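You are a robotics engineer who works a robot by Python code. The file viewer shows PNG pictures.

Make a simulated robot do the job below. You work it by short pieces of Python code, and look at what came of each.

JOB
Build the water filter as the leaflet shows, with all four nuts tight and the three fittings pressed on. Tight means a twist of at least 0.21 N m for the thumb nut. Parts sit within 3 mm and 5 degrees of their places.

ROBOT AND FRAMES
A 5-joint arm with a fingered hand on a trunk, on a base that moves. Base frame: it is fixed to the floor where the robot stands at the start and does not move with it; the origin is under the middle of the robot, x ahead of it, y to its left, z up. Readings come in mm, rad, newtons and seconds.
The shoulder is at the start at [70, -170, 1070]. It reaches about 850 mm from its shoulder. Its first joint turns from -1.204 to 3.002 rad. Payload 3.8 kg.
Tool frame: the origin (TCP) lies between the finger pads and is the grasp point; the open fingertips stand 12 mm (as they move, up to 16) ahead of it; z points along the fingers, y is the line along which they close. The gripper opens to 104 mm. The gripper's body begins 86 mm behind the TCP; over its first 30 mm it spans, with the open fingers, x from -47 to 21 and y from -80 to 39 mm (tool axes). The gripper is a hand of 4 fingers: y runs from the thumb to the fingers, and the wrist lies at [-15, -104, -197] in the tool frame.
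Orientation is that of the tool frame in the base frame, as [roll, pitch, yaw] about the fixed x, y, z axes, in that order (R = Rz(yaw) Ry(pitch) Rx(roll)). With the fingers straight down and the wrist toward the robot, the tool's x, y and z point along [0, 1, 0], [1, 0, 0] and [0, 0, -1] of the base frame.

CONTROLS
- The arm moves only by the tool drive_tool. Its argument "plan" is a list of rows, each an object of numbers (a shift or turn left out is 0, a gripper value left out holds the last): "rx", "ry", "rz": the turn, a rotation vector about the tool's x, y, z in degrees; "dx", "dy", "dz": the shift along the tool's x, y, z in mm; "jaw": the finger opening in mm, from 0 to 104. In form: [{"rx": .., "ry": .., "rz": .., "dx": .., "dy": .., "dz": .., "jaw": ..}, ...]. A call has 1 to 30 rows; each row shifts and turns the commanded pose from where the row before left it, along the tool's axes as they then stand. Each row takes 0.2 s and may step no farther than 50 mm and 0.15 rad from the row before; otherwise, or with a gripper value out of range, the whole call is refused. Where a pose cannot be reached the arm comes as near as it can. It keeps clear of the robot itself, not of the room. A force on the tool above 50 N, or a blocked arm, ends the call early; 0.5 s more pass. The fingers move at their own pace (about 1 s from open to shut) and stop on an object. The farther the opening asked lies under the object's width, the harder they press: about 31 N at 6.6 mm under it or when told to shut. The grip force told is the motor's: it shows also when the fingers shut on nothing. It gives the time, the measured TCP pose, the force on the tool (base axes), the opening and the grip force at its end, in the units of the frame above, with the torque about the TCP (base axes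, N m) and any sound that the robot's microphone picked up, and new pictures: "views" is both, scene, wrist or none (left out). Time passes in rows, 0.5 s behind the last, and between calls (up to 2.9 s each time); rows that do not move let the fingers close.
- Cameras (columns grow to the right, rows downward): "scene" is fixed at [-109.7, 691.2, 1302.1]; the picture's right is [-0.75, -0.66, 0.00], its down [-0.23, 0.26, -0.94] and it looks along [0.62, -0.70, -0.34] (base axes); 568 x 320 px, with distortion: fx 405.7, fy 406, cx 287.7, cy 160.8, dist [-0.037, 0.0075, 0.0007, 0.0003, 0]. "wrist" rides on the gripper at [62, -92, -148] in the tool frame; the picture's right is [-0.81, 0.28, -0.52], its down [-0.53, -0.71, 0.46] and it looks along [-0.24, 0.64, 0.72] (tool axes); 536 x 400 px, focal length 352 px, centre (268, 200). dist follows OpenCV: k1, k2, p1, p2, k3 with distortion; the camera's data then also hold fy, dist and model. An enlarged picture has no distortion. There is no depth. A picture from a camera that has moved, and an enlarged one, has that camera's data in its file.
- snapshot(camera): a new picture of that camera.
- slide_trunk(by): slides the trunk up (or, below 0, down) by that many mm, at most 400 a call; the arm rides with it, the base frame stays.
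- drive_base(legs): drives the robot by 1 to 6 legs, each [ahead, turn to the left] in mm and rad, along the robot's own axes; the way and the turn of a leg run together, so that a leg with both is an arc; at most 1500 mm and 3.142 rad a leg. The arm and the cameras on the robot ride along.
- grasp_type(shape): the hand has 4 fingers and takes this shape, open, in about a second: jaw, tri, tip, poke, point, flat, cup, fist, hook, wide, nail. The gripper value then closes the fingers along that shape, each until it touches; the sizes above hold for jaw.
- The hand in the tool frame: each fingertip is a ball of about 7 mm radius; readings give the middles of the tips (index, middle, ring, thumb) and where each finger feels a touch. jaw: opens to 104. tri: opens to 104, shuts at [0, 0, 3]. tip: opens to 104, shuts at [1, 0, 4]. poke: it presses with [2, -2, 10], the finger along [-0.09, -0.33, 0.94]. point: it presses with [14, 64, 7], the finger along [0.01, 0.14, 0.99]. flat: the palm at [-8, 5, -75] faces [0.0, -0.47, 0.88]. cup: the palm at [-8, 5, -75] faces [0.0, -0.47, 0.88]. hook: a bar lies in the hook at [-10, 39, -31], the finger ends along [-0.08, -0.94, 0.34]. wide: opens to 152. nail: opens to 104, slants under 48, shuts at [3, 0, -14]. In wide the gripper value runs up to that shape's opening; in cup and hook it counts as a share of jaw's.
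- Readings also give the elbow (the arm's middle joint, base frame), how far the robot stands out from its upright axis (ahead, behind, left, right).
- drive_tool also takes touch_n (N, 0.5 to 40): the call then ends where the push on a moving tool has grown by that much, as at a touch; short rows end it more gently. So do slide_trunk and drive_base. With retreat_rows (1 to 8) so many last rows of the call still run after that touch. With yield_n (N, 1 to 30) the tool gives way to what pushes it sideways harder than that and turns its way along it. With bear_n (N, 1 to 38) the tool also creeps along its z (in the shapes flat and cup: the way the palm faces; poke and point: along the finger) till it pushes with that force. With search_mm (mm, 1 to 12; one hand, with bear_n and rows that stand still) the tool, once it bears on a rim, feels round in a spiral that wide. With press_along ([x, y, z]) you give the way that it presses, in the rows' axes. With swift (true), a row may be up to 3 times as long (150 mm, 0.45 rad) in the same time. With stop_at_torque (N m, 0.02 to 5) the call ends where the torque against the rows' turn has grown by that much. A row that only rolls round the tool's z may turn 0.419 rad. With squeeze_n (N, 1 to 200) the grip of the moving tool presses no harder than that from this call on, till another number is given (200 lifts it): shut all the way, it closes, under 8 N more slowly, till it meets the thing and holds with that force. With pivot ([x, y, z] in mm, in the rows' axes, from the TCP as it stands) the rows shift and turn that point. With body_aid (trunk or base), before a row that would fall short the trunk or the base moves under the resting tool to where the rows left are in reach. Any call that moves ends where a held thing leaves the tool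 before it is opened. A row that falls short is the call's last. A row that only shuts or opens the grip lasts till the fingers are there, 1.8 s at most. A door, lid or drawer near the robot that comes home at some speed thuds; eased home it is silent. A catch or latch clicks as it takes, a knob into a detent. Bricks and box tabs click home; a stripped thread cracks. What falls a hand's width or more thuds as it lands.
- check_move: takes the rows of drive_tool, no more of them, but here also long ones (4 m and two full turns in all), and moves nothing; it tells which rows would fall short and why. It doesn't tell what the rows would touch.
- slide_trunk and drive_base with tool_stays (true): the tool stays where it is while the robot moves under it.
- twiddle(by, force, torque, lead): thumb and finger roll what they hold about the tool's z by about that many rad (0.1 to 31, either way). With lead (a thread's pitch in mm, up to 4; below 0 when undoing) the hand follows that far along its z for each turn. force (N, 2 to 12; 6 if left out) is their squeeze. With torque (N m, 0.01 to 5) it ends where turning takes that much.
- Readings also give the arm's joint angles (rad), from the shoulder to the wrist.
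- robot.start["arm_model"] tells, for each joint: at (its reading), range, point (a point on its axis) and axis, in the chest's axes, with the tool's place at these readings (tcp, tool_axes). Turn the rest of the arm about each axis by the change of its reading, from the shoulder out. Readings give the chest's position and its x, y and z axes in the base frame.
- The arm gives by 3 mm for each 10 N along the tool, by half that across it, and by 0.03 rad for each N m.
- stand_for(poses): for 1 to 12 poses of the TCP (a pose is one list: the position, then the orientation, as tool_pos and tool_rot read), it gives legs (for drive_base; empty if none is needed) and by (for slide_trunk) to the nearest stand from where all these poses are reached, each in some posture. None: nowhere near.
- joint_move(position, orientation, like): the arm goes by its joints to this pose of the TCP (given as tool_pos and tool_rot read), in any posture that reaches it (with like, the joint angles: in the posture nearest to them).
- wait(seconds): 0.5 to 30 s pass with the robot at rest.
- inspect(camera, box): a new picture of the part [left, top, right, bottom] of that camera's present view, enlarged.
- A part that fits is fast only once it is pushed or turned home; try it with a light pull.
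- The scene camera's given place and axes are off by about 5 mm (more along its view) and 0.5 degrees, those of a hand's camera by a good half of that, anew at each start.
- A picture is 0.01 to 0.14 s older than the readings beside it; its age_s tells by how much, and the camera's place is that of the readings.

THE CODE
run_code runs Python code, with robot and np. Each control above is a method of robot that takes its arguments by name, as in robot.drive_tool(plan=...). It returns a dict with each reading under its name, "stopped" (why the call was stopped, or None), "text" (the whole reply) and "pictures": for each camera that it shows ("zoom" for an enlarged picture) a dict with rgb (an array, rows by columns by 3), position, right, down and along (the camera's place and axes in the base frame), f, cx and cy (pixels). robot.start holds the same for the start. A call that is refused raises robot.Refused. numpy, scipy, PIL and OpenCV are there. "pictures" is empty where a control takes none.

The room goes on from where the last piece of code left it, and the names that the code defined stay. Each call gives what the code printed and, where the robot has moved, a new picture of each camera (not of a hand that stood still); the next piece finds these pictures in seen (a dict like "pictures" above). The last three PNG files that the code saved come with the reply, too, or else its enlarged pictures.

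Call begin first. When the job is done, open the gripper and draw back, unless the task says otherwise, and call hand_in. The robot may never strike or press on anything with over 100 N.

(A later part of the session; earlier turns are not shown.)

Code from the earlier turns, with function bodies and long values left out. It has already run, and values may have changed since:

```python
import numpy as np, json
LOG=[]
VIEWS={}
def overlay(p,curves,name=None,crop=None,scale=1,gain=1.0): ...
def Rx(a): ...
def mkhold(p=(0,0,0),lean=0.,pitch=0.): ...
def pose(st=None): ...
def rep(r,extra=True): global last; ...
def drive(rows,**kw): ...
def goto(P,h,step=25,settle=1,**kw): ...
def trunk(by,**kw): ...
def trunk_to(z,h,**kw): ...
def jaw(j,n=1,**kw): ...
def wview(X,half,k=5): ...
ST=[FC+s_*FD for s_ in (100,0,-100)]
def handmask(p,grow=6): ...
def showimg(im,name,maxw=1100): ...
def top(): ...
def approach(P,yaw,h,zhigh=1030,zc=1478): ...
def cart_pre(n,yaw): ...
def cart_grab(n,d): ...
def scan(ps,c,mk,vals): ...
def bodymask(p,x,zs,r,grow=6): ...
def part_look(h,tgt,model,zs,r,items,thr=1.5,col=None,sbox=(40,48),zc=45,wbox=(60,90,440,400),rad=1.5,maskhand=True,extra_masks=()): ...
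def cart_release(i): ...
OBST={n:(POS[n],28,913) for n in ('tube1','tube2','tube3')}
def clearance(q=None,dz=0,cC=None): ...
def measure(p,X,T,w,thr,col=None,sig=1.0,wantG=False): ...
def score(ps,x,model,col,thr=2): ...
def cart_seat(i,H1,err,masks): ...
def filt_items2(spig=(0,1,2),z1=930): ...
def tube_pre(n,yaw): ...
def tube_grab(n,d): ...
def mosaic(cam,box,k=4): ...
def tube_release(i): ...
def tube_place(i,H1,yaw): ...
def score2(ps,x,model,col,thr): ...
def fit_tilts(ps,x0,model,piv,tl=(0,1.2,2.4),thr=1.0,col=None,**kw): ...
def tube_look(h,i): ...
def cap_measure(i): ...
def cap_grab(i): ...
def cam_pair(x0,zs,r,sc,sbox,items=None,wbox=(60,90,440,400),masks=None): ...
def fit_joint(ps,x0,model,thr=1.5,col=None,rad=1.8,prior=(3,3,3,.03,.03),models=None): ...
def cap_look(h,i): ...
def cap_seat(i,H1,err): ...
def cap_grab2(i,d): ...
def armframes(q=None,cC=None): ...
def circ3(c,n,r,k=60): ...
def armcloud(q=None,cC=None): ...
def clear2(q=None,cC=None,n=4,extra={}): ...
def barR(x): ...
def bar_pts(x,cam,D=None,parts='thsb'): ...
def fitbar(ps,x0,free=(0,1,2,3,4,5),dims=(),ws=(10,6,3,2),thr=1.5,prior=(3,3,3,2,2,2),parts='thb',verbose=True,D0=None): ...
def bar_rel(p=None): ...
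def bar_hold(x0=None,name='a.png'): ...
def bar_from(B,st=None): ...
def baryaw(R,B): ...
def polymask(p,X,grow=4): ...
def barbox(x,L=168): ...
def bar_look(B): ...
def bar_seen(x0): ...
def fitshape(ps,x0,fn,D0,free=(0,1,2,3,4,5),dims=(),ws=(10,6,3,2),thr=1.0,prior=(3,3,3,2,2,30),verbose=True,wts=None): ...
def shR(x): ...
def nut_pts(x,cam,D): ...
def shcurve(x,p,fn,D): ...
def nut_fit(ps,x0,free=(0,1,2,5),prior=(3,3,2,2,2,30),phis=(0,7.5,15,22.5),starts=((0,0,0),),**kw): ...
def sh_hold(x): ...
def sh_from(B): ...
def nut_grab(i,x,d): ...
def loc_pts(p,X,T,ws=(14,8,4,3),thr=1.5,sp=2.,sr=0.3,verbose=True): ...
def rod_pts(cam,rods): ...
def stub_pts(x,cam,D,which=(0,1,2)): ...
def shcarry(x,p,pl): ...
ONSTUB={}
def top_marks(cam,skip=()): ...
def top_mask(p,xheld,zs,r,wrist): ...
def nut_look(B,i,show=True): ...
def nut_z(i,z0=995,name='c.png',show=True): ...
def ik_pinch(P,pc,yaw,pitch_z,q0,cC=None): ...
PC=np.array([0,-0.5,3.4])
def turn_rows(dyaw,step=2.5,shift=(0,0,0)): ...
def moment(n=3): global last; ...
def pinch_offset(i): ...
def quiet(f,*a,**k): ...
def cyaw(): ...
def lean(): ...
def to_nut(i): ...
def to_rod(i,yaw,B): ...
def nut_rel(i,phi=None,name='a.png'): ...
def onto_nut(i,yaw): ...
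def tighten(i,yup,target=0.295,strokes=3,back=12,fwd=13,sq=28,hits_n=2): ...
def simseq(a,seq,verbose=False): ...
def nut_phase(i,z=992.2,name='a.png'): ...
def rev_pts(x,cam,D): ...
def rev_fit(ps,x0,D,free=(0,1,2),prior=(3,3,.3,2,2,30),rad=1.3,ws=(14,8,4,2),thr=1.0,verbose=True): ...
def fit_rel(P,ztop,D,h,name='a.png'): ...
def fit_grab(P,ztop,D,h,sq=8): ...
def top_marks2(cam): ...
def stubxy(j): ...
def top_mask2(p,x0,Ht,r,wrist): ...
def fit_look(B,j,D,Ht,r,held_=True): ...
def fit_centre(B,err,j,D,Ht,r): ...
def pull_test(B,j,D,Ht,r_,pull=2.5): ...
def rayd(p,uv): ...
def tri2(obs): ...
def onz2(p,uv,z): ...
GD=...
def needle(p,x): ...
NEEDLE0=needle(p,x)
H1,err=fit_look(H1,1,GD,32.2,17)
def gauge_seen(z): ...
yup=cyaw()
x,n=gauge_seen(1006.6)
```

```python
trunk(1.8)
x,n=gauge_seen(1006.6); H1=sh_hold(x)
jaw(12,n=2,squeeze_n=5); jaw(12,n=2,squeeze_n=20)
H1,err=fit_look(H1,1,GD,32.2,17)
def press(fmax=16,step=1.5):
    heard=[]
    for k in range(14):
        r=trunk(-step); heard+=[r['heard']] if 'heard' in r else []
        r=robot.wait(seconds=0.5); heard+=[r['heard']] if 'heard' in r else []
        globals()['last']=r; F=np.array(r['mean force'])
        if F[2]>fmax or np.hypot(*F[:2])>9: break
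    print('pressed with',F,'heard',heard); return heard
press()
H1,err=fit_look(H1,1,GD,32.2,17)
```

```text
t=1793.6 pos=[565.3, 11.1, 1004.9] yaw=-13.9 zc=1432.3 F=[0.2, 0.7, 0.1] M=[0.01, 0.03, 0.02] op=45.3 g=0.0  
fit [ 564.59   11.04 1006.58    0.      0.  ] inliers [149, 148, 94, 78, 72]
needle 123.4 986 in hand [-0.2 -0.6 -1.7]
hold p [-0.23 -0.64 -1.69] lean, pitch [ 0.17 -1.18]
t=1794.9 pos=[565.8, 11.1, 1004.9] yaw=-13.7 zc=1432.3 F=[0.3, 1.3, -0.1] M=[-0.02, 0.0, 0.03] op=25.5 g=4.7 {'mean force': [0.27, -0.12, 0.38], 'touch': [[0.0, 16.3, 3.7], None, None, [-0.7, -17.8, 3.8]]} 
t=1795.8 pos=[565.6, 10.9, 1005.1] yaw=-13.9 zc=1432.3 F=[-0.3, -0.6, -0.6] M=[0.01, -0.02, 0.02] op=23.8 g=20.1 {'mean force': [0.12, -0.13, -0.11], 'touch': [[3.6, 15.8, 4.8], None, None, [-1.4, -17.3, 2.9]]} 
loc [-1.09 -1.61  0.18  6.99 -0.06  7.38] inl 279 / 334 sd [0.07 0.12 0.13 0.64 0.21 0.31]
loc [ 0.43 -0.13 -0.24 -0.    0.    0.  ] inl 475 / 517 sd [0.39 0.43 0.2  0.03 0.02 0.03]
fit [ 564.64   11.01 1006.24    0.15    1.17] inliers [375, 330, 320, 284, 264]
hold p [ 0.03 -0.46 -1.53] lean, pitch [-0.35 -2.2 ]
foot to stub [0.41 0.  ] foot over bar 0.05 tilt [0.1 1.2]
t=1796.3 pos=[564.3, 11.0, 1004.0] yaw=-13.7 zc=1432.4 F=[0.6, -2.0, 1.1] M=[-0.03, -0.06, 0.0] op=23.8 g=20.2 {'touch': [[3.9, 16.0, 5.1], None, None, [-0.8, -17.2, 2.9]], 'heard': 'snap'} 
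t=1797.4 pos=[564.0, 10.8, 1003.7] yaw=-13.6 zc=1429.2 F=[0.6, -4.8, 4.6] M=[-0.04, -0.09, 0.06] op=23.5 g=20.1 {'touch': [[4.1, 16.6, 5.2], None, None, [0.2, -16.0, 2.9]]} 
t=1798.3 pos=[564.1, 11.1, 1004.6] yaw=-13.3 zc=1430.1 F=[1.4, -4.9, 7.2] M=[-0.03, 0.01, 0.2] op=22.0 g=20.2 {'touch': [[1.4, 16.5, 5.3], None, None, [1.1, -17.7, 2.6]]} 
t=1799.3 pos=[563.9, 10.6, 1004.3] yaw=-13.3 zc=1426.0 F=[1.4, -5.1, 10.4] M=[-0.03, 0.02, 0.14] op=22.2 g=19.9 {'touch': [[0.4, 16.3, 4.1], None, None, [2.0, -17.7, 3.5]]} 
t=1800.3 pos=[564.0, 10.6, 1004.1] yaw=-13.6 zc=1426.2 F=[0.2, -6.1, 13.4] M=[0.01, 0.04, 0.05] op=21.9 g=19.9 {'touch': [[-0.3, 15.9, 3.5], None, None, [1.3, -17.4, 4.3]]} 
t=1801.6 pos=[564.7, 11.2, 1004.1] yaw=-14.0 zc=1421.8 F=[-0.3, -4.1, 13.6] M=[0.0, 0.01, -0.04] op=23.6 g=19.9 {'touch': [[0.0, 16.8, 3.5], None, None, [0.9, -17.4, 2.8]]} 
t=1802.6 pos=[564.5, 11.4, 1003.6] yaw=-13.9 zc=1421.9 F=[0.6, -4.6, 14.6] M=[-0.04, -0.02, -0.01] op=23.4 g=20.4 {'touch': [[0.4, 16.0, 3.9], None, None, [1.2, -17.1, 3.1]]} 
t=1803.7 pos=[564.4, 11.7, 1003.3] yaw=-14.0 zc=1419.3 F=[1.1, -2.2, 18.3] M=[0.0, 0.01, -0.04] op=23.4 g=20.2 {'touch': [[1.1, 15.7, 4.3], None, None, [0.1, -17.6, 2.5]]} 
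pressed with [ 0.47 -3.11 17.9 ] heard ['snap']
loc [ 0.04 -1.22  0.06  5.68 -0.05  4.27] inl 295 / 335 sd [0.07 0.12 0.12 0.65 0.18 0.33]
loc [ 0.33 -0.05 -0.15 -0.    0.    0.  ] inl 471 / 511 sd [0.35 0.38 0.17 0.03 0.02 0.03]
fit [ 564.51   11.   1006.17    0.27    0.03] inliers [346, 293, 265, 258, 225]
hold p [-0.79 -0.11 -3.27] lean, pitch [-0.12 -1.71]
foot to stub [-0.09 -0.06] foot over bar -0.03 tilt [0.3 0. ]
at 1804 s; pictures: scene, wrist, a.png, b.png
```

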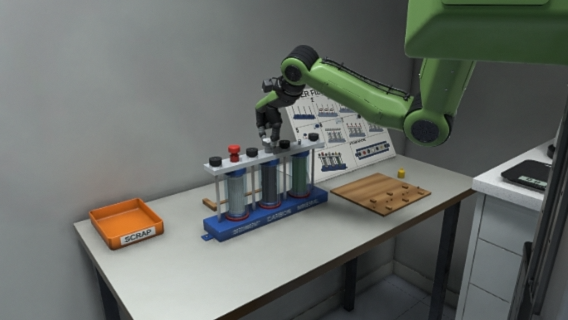

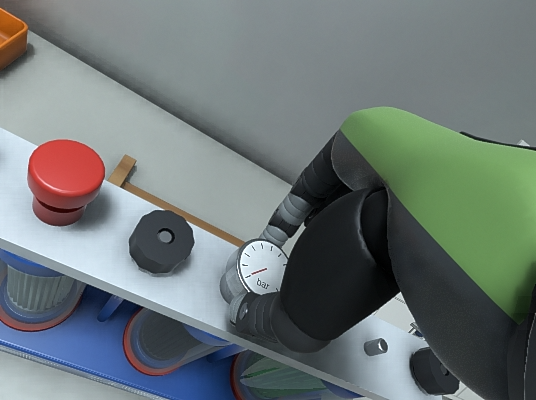

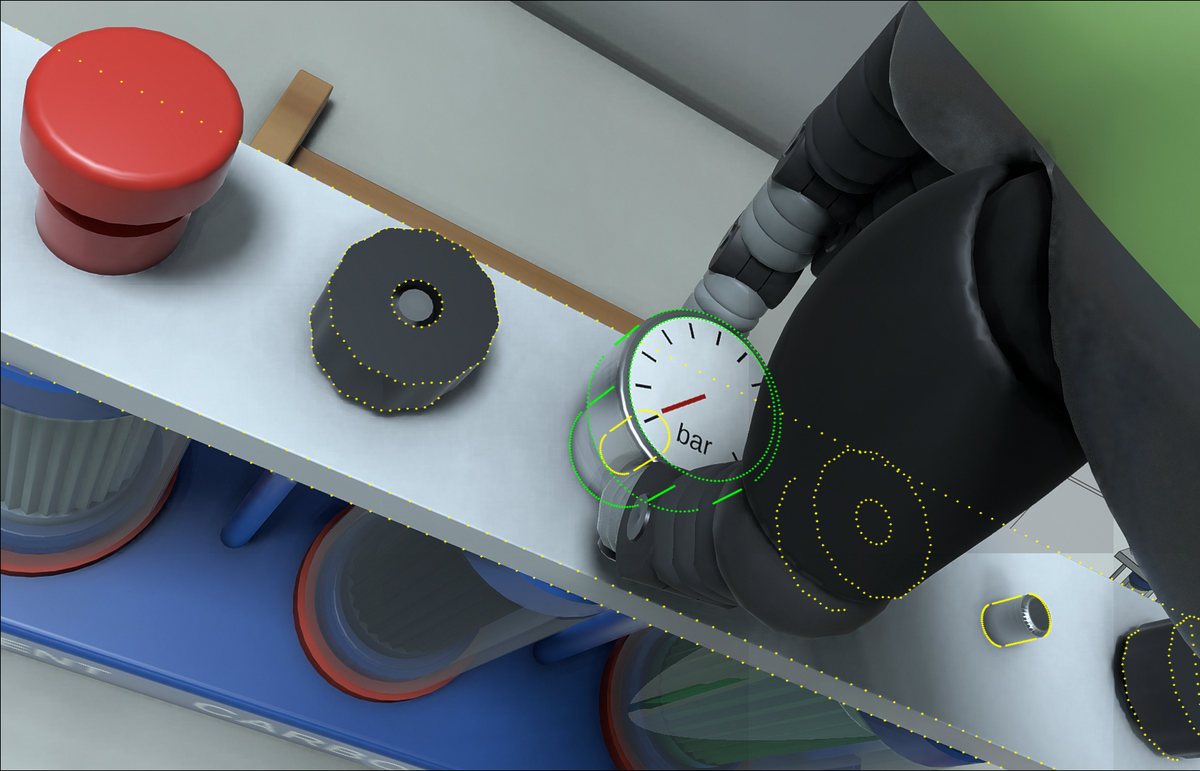

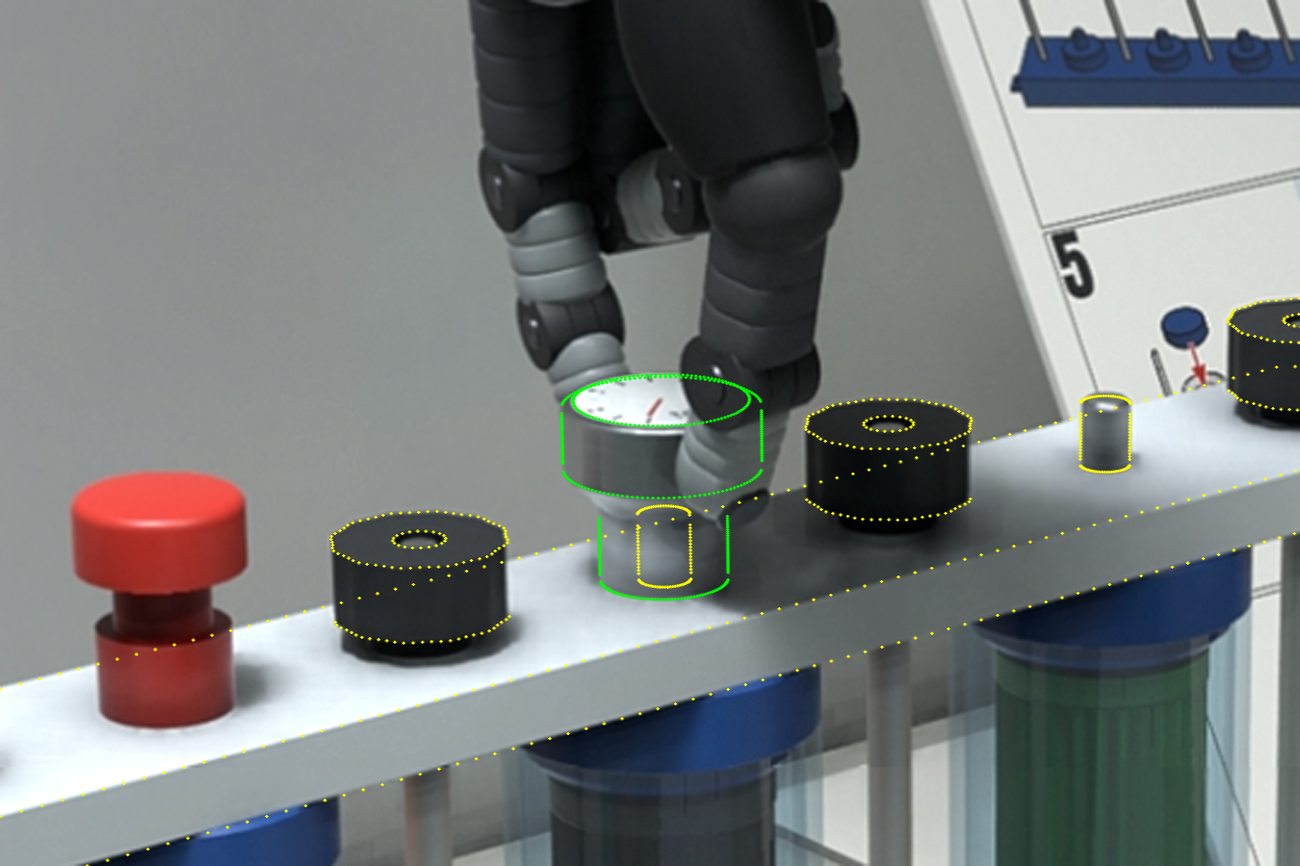

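```python
H1,err,F=pull_test(H1,1,GD,32.2,17)
print([ (l['time'],l['heard']) for l in LOG if 'heard' in l])
```

```text
t=1805.5 pos=[564.6, 11.7, 1003.7] yaw=-14.1 zc=1422.5 F=[0.0, -1.1, 11.5] M=[0.01, -0.04, -0.06] op=23.4 g=20.3 {'touch': [[0.2, 15.4, 3.7], None, None, [-0.7, -16.8, 3.1]]} 
t=1806.8 pos=[564.6, 11.4, 1004.0] yaw=-14.1 zc=1426.2 F=[1.9, 0.8, 6.3] M=[0.0, -0.03, -0.02] op=23.3 g=19.7 {'touch': [[-0.5, 15.9, 4.6], None, None, [0.1, -16.9, 3.1]]} 
t=1807.8 pos=[566.1, 12.3, 1004.7] yaw=-14.1 zc=1426.3 F=[1.4, 0.9, 2.5] M=[-0.03, -0.05, 0.0] op=23.1 g=20.1 {'touch': [[-0.2, 16.3, 3.5], None, None, [-0.5, -17.2, 3.4]]} 
t=1809.0 pos=[566.1, 12.1, 1004.9] yaw=-14.1 zc=1429.3 F=[3.5, 2.5, 1.0] M=[-0.02, -0.04, -0.04] op=23.0 g=20.2 {'touch': [[0.2, 15.7, 4.4], None, None, [1.2, -16.0, 3.0]]} 
t=1809.9 pos=[566.1, 12.0, 1004.9] yaw=-14.1 zc=1429.1 F=[1.9, 2.6, 0.3] M=[0.01, -0.07, 0.03] op=23.0 g=19.6 {'touch': [[0.0, 15.9, 4.0], None, None, [0.0, -17.4, 2.5]]} 
t=1810.9 pos=[566.3, 12.0, 1005.1] yaw=-14.1 zc=1429.1 F=[0.8, 1.1, 0.2] M=[-0.07, -0.07, -0.01] op=22.7 g=20.0 {'touch': [[0.0, 16.3, 4.2], None, None, [1.2, -16.7, 3.4]]} 
t=1811.9 pos=[565.4, 10.4, 1005.7] yaw=-14.3 zc=1429.0 F=[0.7, 3.1, -1.1] M=[-0.01, -0.06, 0.0] op=22.3 g=19.8 {'touch': [[-0.3, 16.4, 3.7], None, None, [1.2, -17.4, 3.1]]} 
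t=1813.0 pos=[565.4, 10.2, 1005.8] yaw=-14.3 zc=1433.0 F=[0.7, 4.4, -2.1] M=[-0.01, -0.05, -0.03] op=22.3 g=19.6 {'touch': [[0.4, 16.2, 3.3], None, None, [1.1, -16.8, 3.2]]} 
pulling with [ 0.9  4.2 -1.9]
loc [-0.61 -0.78 -0.87  4.44 -0.05  7.03] inl 289 / 331 sd [0.07 0.13 0.13 0.66 0.19 0.34]
loc [ 0.41 -0.12 -0.19 -0.    0.    0.  ] inl 474 / 516 sd [0.38 0.42 0.19 0.03 0.02 0.03]
fit [ 564.47   10.96 1006.22    0.41   -0.01] inliers [366, 310, 280, 211, 203]
hold p [ 0.14 -0.93 -1.67] lean, pitch [ 0.26 -0.92]
foot to stub [-0.08 -0.09] foot over bar 0.03 tilt [ 0.4 -0. ]
[(1711.9, 'snap'), (1796.3, 'snap')]
at 1813 s; pictures: scene, wrist, a.png, b.png
```

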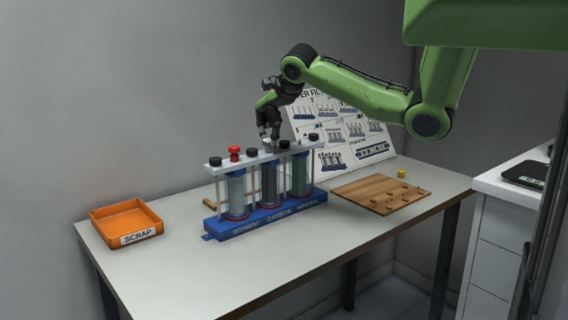

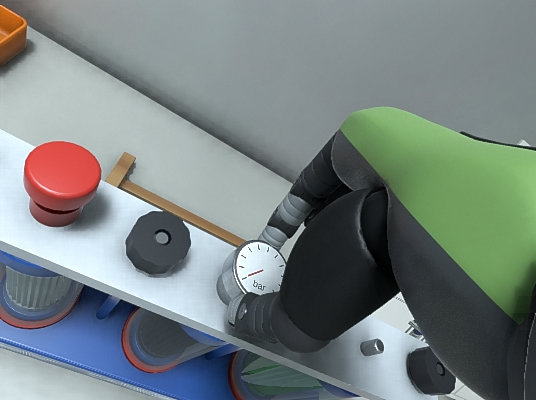

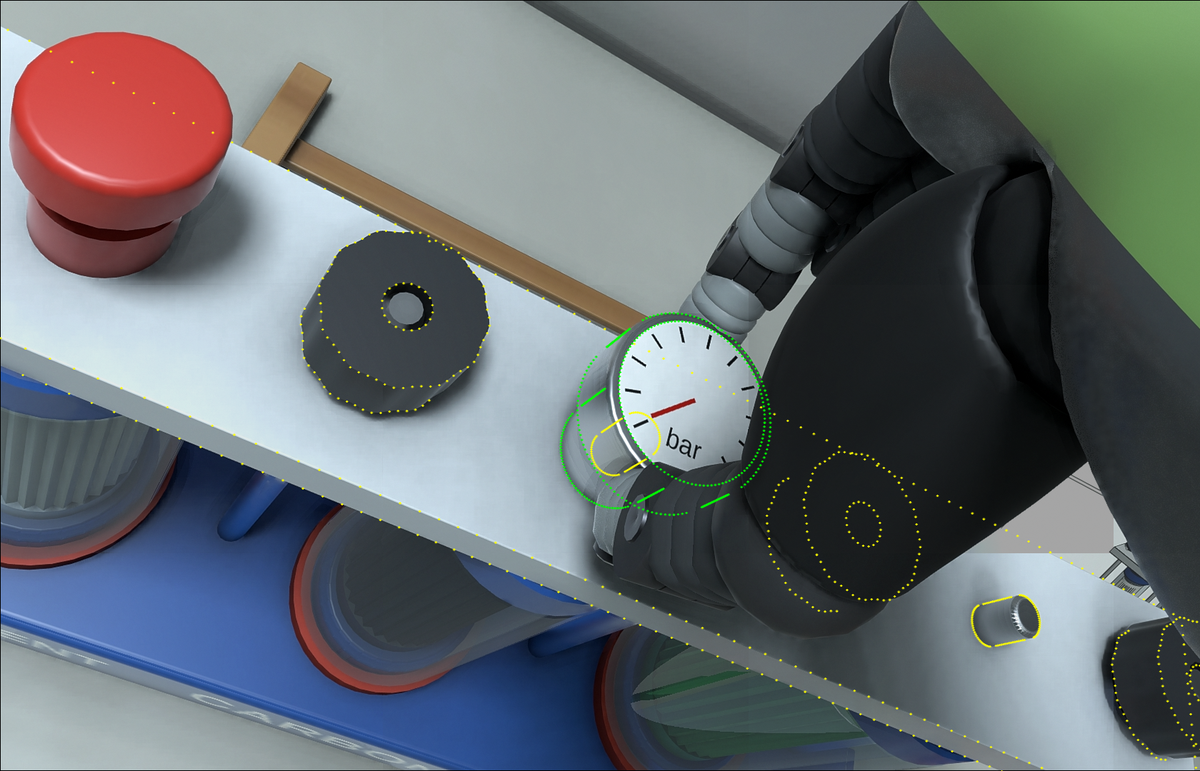

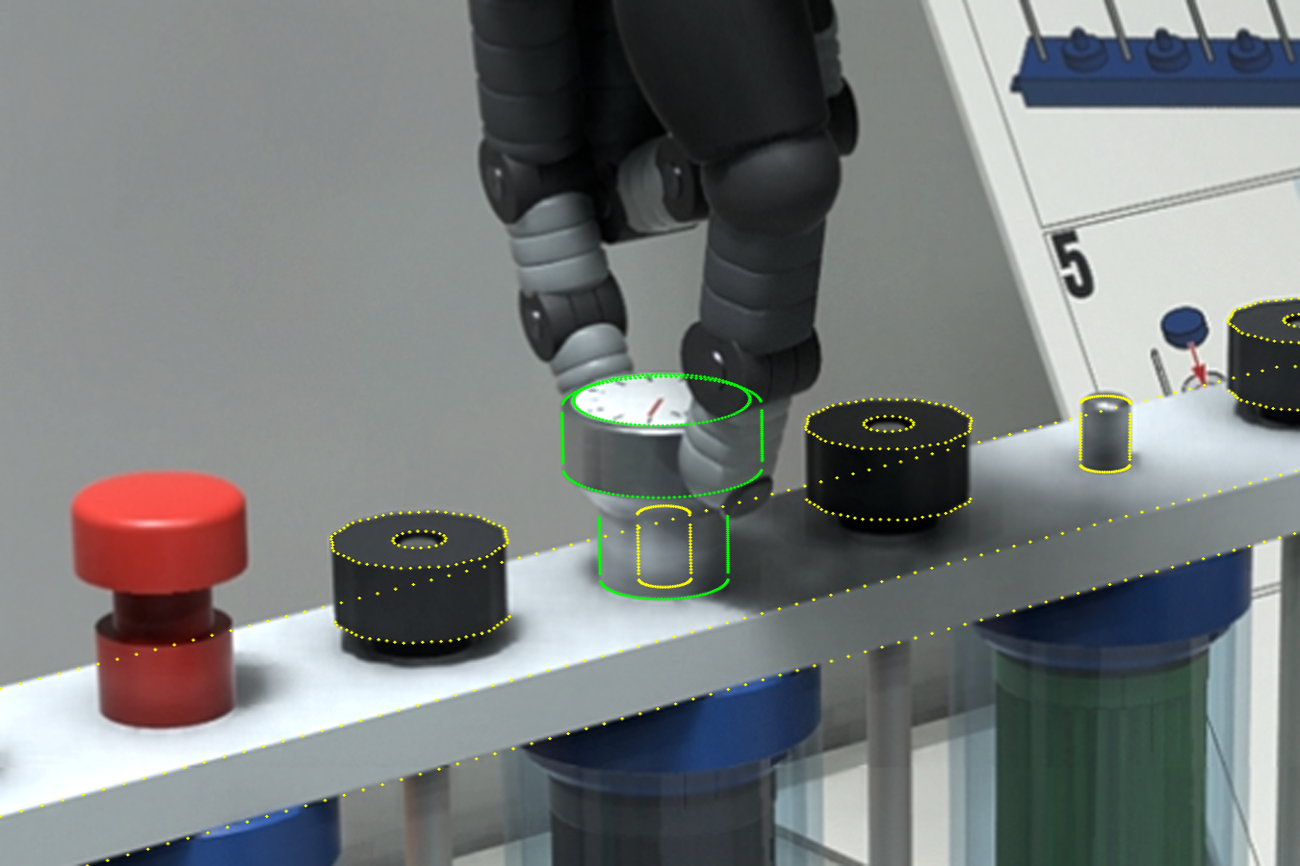

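```python
trunk(-1.5)
jaw(52,n=2); x,n=gauge_seen(1006.3); trunk(35,touch_n=4); top()
ONSTUB[1]=(32.5,17.5); OBST['gauge']=(np.array(ST[1]),17,1007)
p=VIEWS['yelB']; s=VIEWS['yelS']
YD=dict(r=11.,z1=-13.,z4=-33.5,rn=3.,m=lambda D:[('far',-0.3,D['rn']),('side',D['z4']+1,D['r'],D['z1']-.5),('near',D['z4'],D['r']),('far',D['z1'],D['r'])])
x0=np.r_[427.4,-452.5,833.5,0,0,0]
showimg(overlay(p,[shcurve(x0,p,rev_pts,YD)],gain=1.3,scale=1.5),'a.png',900); showimg(overlay(s,[shcurve(x0,s,rev_pts,YD)],scale=5,gain=1.3),'b.png',800)
```

```text
t=1813.6 pos=[565.3, 10.5, 1005.6] yaw=-14.1 zc=1432.7 F=[1.2, 2.8, 0.9] M=[-0.01, -0.03, -0.06] op=22.3 g=19.7 {'touch': [[0.0, 15.8, 3.9], None, None, [0.8, -16.9, 2.5]]} 
t=1815.1 pos=[564.7, 12.2, 1004.7] yaw=-14.0 zc=1432.9 F=[0.2, 0.0, 0.0] M=[0.02, -0.01, -0.02] op=52.5 g=0.1 {'mean force': [0.38, 0.8, -0.94]} 
fit [ 564.07   12.38 1006.19    0.      0.  ] inliers [153, 107, 71, 65, 62]
needle 122.8 988 in hand [ 0.  -0.6 -1.5]
t=1817.8 pos=[563.3, 11.0, 1040.1] yaw=-14.1 zc=1464.8 F=[-0.4, 0.7, 0.1] M=[0.0, 0.01, -0.01] op=52.5 g=0.1  
t=1818.7 pos=[564.0, 10.0, 1053.4] yaw=-14.1 zc=1477.4 F=[0.0, 1.2, -0.1] M=[-0.01, 0.01, -0.04] op=52.5 g=0.0
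at 1819 s; pictures: scene, wrist, a.png, b.png
```

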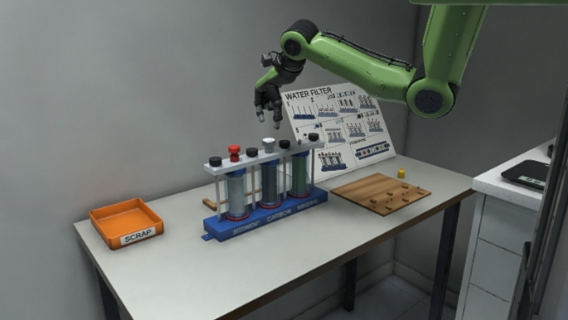

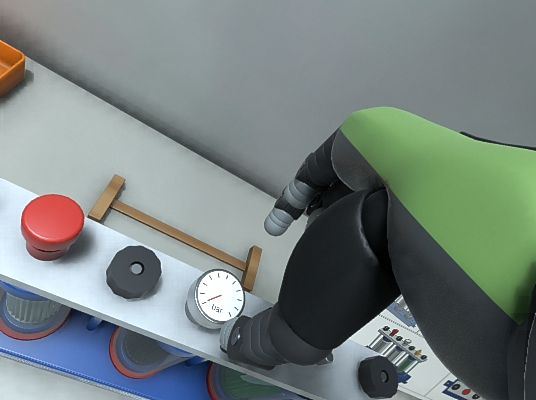

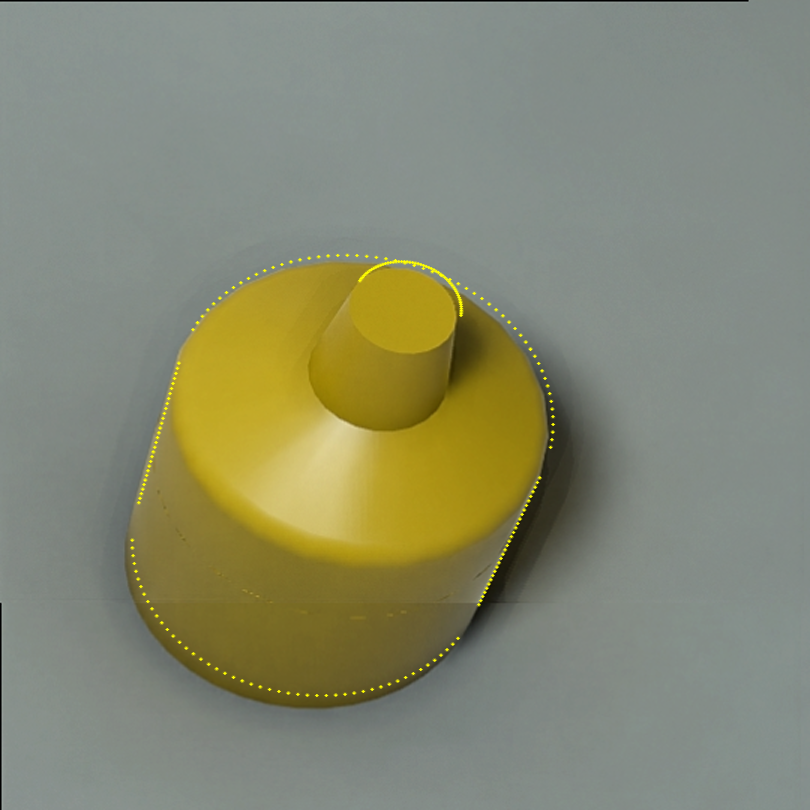

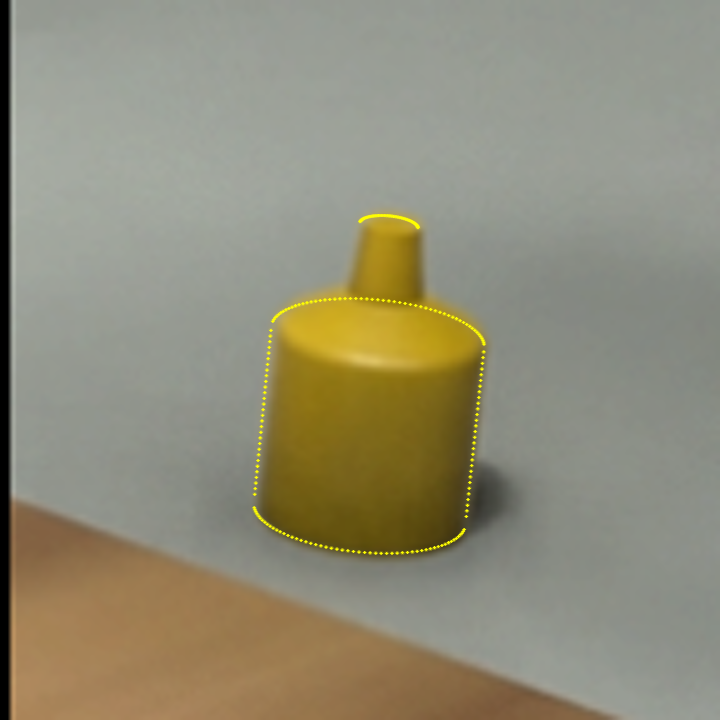

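```python
YD=dict(r=11.,z1=-14.,z4=-34.,rn=2.8,m=lambda D:[('all',0,D['rn']),('side',D['z4']+1,D['r'],D['z1']-.5),('near',D['z4'],D['r']),('far',D['z1'],D['r'])])
x,YD,_=fitshape([p],np.r_[427.0,-452.5,834,0,0,0],rev_pts,YD,free=(0,1),dims=('r','z1','rn'),ws=(10,5,3,2),thr=0.7)
showimg(overlay(p,[shcurve(x,p,rev_pts,YD)],gain=1.3,scale=1.5),'c.png',700)
PY=x[:2]; HY=mkhold((0,-0.2,-15.7),pitch=-0.7)
jaw(42,n=1)
approach(PY,-70,HY,zhigh=1068)
trunk_to(870,HY,touch_n=4)
x,d=fit_rel(PY,834,YD,HY)
```

```text
fit [ 426.97 -451.53  834.      0.      0.      0.  ] {'r': 11.0, 'z1': -12.93, 'rn': 2.97} inl 264 / 284 sd [0.01 0.01 0.01 0.06 0.01]
t=1819.6 pos=[563.9, 10.1, 1053.9] yaw=-14.1 zc=1477.4 F=[0.6, -0.3, 0.4] M=[-0.03, 0.04, -0.02] op=38.8 g=0.0 {'mean force': [-0.15, 0.14, 0.3]} 
heading -16.5 [ 0.467  0.514  1.23  -1.262  0.801] 0.0
t=1823.2 pos=[390.2, -268.5, 1054.5] yaw=-46.9 zc=1477.4 F=[0.3, -0.3, -0.6] M=[0.0, -0.02, 0.01] op=39.3 g=0.0 {'mean force': [0.0, 0.03, 0.04]} 
  base [2.3, 167.4, -0.292] heading -16.6
t=1825.8 pos=[426.7, -452.3, 1053.8] yaw=-69.8 zc=1477.4 F=[0.6, 0.8, -0.5] M=[-0.02, -0.01, -0.04] op=39.3 g=0.1  
t=1838.7 pos=[426.5, -453.6, 853.3] yaw=-69.8 zc=1279.9 F=[0.5, 0.1, -0.6] M=[0.0, 0.01, 0.0] op=39.3 g=0.0  
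fit [ 426.89 -452.23  833.46    0.      0.  ] inliers [215, 214, 214, 213, 211]
to part [  0.48   0.98 -35.53]
at 1839 s; pictures: scene, wrist, c.png, a.png
```

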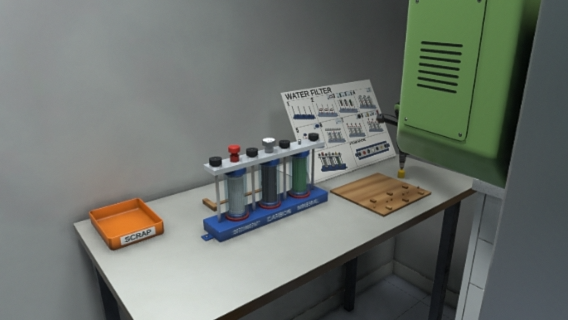

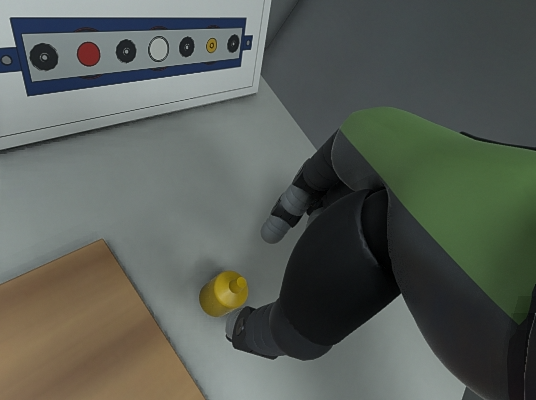

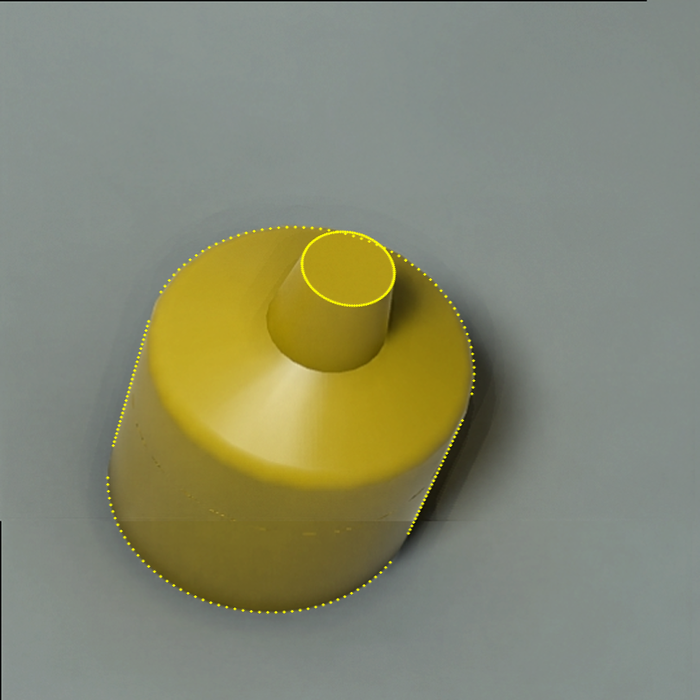

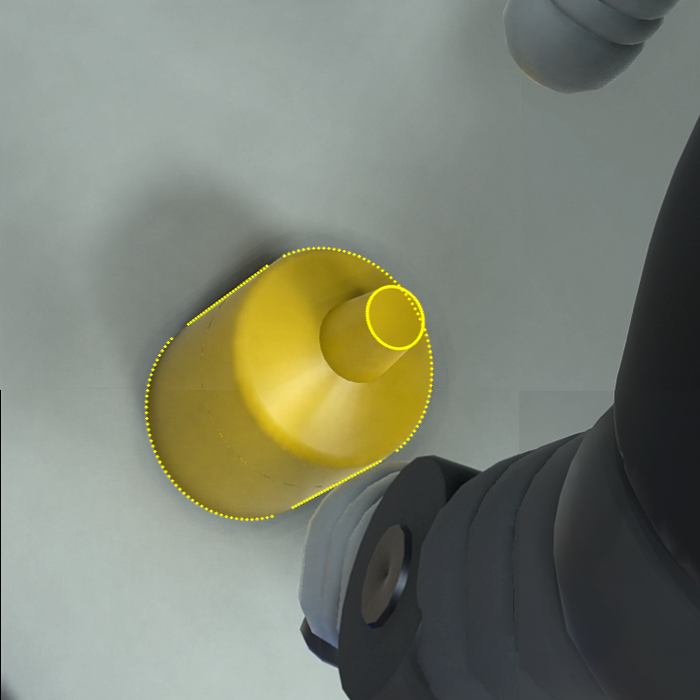

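```python
H1=fit_grab(PY,833.8,YD,HY)
```

```text
fit [ 426.9  -452.21  833.49    0.      0.  ] inliers [211, 211, 211, 211, 114]
to part [  0.49   1.   -35.51]
t=1839.2 pos=[425.5, -451.5, 853.5] yaw=-69.7 zc=1279.9 F=[-0.4, 0.0, 0.4] M=[-0.01, 0.0, 0.04] op=39.3 g=0.1  
t=1841.9 pos=[426.4, -451.2, 819.5] yaw=-69.7 zc=1246.4 F=[-0.2, 0.1, -0.8] M=[-0.02, 0.0, 0.01] op=39.3 g=0.0  
fit [ 427.32 -451.01  835.2     0.      0.  ] inliers [130, 129, 129, 129, 128]
to part [ 1.04 -0.17  0.  ]
t=1842.5 pos=[426.6, -449.8, 818.2] yaw=-69.7 zc=1246.4 F=[0.3, -0.4, 0.2] M=[-0.03, -0.02, 0.01] op=39.3 g=0.0  
fit [ 426.32 -450.2   833.43    0.      0.  ] inliers [123, 123, 103, 67, 67]
to part [-0.16 -0.76 -0.47]
hold p [ -0.41   0.45 -15.22] lean, pitch [ 0.06 -0.66]
t=1843.8 pos=[426.5, -449.8, 818.0] yaw=-69.7 zc=1246.4 F=[0.4, -0.9, -0.3] M=[-0.03, 0.01, -0.02] op=15.5 g=3.5 {'mean force': [0.22, -0.03, 0.15], 'touch': [[1.3, 9.2, 3.6], None, None, [0.0, -12.2, 2.9]]} 
t=1844.5 pos=[426.5, -449.8, 818.0] yaw=-69.7 zc=1246.4 F=[0.6, 0.4, 0.2] M=[-0.01, 0.0, 0.0] op=14.8 g=8.0 {'mean force': [-0.12, -0.1, 0.01], 'touch': [[0.7, 10.8, 3.5], None, None, [-0.5, -11.7, 2.8]]} 
t=1845.6 pos=[428.3, -452.9, 848.2] yaw=-69.7 zc=1271.9 F=[-0.3, 0.0, -0.4] M=[0.0, 0.03, 0.01] op=14.8 g=8.3 {'touch': [[0.4, 9.9, 3.8], None, None, [-0.4, -12.3, 2.3]]} 
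fit [ 427.89 -450.62  864.87   -0.71   -0.39] inliers [124, 123, 102, 58, 41]
hold p [  0.36  -2.07 -16.7 ] lean, pitch [0.3  0.08]
at 1846 s; pictures: scene, wrist, a.png, b.png
```

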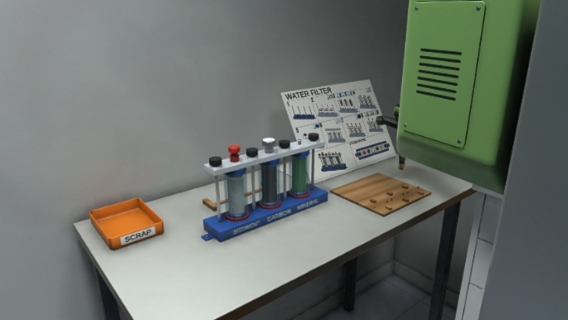

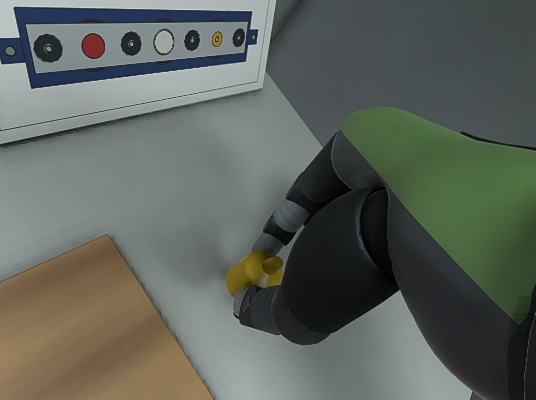

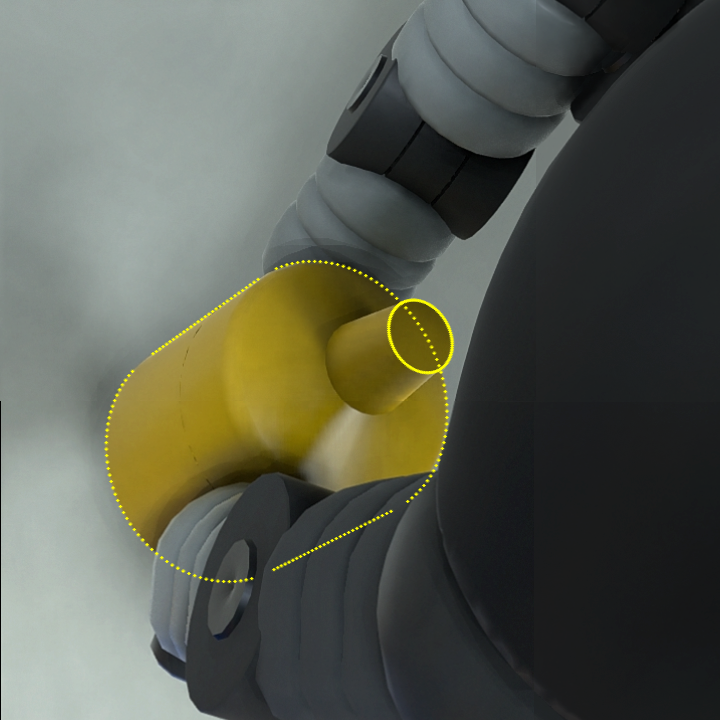

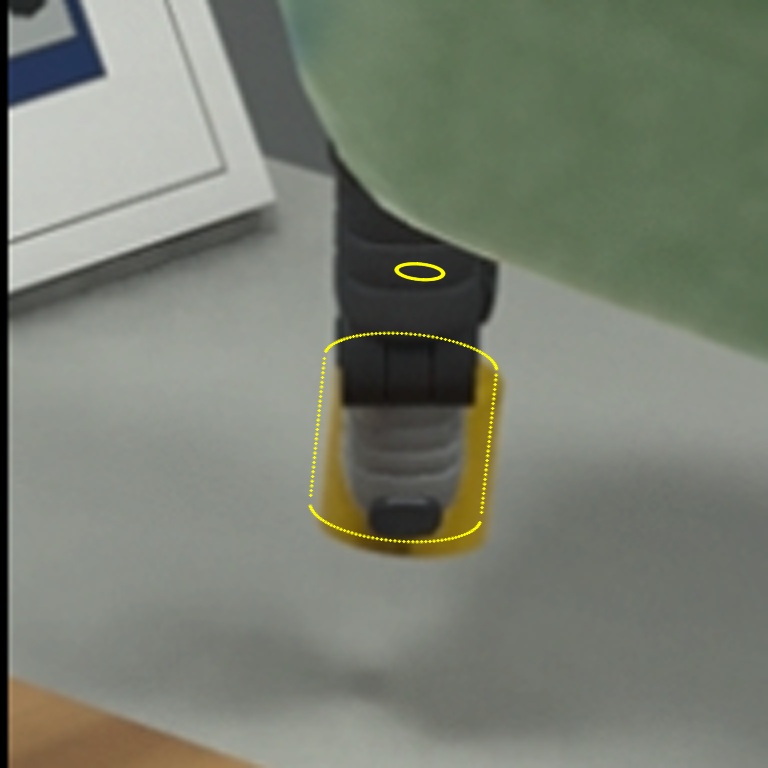

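```python
H1['p']=np.array([-0.2,-1.2,-15.3])
top()
goto([380,-290,1070],H1)
approach(stubxy(2),-14,H1,zhigh=1070)
trunk_to(974+13+7+34,H1,touch_n=2)
H1,err=fit_look(H1,2,YD,34,11)
H1,err=fit_centre(H1,err,2,YD,34,11)
```

```text
t=1848.7 pos=[427.6, -452.3, 1052.4] yaw=-69.7 zc=1477.8 F=[0.0, 0.1, -1.3] M=[-0.02, 0.01, -0.01] op=14.8 g=7.9 {'touch': [[1.4, 10.3, 4.1], None, None, [0.6, -13.0, 2.6]]} 
t=1850.7 pos=[378.9, -291.3, 1056.5] yaw=-53.3 zc=1477.8 F=[0.3, -0.2, -0.5] M=[0.0, 0.04, -0.01] op=14.8 g=8.1 {'touch': [[0.9, 9.6, 3.4], None, None, [-0.3, -11.8, 2.0]]} 
heading -5.0 [ 0.283  0.104  1.713 -1.36   0.159] 0.0
t=1853.5 pos=[462.9, -205.3, 1056.3] yaw=-41.4 zc=1478.3 F=[0.3, -0.2, 0.1] M=[0.01, -0.01, -0.01] op=15.2 g=7.8 {'mean force': [0.01, -0.14, -0.11], 'touch': [[0.9, 10.0, 4.1], None, None, [0.9, -11.5, 3.0]]} 
  base [2.3, 173.2, -0.09] heading -5.0
t=1855.0 pos=[552.1, -88.7, 1054.5] yaw=-14.0 zc=1478.1 F=[-0.3, -1.0, -0.8] M=[0.01, -0.01, -0.01] op=15.2 g=7.6 {'touch': [[1.2, 10.3, 3.6], None, None, [1.1, -12.1, 4.3]]} 
t=1858.1 pos=[550.7, -87.7, 1013.3] yaw=-14.0 zc=1438.1 F=[0.5, -0.4, -0.1] M=[0.02, 0.02, 0.01] op=15.1 g=7.9 {'touch': [[1.6, 10.7, 4.6], None, None, [0.5, -12.3, 2.7]]} 
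loc [ 0.26 -1.9  -0.51 -0.   -0.02  3.52] inl 116 / 193 sd [0.06 0.09 0.18 0.15 0.16 0.59]
loc [ 0.35 -0.11 -0.08 -0.    0.    0.  ] inl 439 / 489 sd [0.39 0.45 0.19 0.03 0.02 0.03]
fit [ 550.15  -88.54 1028.65    0.33    0.99] inliers [203, 203, 202, 201, 157]
hold p [  0.41  -1.28 -15.86] lean, pitch [ 0.49 -0.95]
foot to stub [-0.73  0.66] foot over bar 20.66 tilt [0.3 1. ]
t=1859.4 pos=[551.1, -87.2, 1011.7] yaw=-14.0 zc=1438.1 F=[0.3, -0.8, -0.6] M=[-0.02, 0.0, 0.0] op=15.1 g=7.8 {'touch': [[1.2, 10.7, 3.8], None, None, [0.0, -11.9, 3.3]]} 
loc [-0.76 -0.83  0.8  -0.   -0.02  4.85] inl 132 / 187 sd [0.06 0.08 0.17 0.15 0.16 0.59]
loc [ 0.27 -0.04 -0.04 -0.   -0.    0.  ] inl 442 / 473 sd [0.34 0.4  0.17 0.03 0.02 0.03]
fit [ 549.64  -86.93 1028.33    0.45    0.88] inliers [192, 190, 190, 189, 189]
hold p [  0.39  -1.25 -15.82] lean, pitch [ 0.52 -0.93]
foot to stub [-0.29 -1.02] foot over bar 20.33 tilt [0.5 0.9]
t=1859.8 pos=[551.3, -87.2, 1011.8] yaw=-14.0 zc=1438.1 F=[0.0, -0.4, 0.2] M=[-0.05, 0.0, -0.01] op=15.1 g=8.7 {'touch': [[0.9, 9.9, 3.9], None, None, [-0.2, -12.7, 3.2]]} 
loc [-0.49 -0.87  0.77 -0.   -0.02  4.55] inl 134 / 192 sd [0.07 0.09 0.17 0.15 0.16 0.7 ]
loc [ 0.3  -0.05 -0.04 -0.   -0.    0.  ] inl 445 / 474 sd [0.35 0.41 0.18 0.03 0.02 0.03]
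fit [ 550.04  -86.97 1028.41    0.43    0.75] inliers [207, 207, 206, 203, 203]
hold p [  0.4   -1.26 -15.84] lean, pitch [ 0.53 -0.92]
foot to stub [-0.77 -0.97] foot over bar 20.41 tilt [0.4 0.7]
t=1860.3 pos=[548.8, -89.5, 1012.7] yaw=-14.1 zc=1438.1 F=[-0.8, 0.0, -0.5] M=[0.01, 0.03, 0.01] op=15.1 g=7.7 {'touch': [[0.9, 9.8, 3.6], None, None, [-0.2, -11.8, 2.7]]} 
loc [ -2.8    0.12  -1.45  -0.   -18.07   5.58] inl 162 / 207 sd [0.26 0.07 0.15 0.15 1.35 0.67]
loc [ 0.34 -0.09 -0.08 -0.   -0.    0.  ] inl 437 / 482 sd [0.38 0.43 0.19 0.03 0.02 0.03]
fit [ 547.7   -88.1  1028.48    0.22   -0.16] inliers [219, 218, 217, 217, 215]
hold p [  0.43  -1.31 -15.92] lean, pitch [ 0.52 -0.87]
foot to stub [1.04 0.29] foot over bar 20.48 tilt [ 0.2 -0.2]
t=1860.9 pos=[550.4, -90.1, 1013.0] yaw=-14.1 zc=1438.1 F=[0.8, -0.5, -0.1] M=[0.0, -0.01, -0.01] op=15.1 g=8.1 {'touch': [[1.1, 9.8, 4.2], None, None, [0.1, -11.9, 3.4]]} 
loc [ 0.58  0.28 -0.94 -0.   -0.02  3.85] inl 130 / 193 sd [0.06 0.09 0.19 0.15 0.15 0.61]
loc [ 0.33 -0.08 -0.08 -0.   -0.    0.  ] inl 441 / 491 sd [0.37 0.43 0.19 0.03 0.02 0.03]
fit [ 550.18  -88.69 1027.95    0.22    0.94] inliers [221, 220, 216, 215, 213]
hold p [  0.41  -1.3  -15.89] lean, pitch [ 0.5  -0.94]
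foot to stub [-0.79  0.88] foot over bar 19.96 tilt [0.2 0.9]
t=1861.3 pos=[550.8, -88.6, 1011.5] yaw=-14.1 zc=1438.1 F=[0.3, 0.4, -0.1] M=[0.01, 0.04, 0.0] op=15.1 g=7.7 {'touch': [[1.2, 9.9, 4.4], None, None, [-0.4, -12.2, 3.3]]} 
loc [-0.29 -0.59  0.39 -0.01 -0.01  4.22] inl 123 / 188 sd [0.06 0.09 0.18 0.15 0.15 0.65]
loc [ 0.29 -0.05 -0.04 -0.   -0.    0.  ] inl 440 / 474 sd [0.35 0.41 0.18 0.03 0.02 0.03]
fit [ 549.41  -87.69 1028.37   -0.01    0.79] inliers [219, 218, 218, 218, 213]
hold p [  0.67  -1.7  -16.48] lean, pitch [ 0.32 -0.73]
foot to stub [-0.11  0.02] foot over bar 20.38 tilt [-0.   0.8]
at 1861 s; pictures: scene, wrist, a.png, b.png
```

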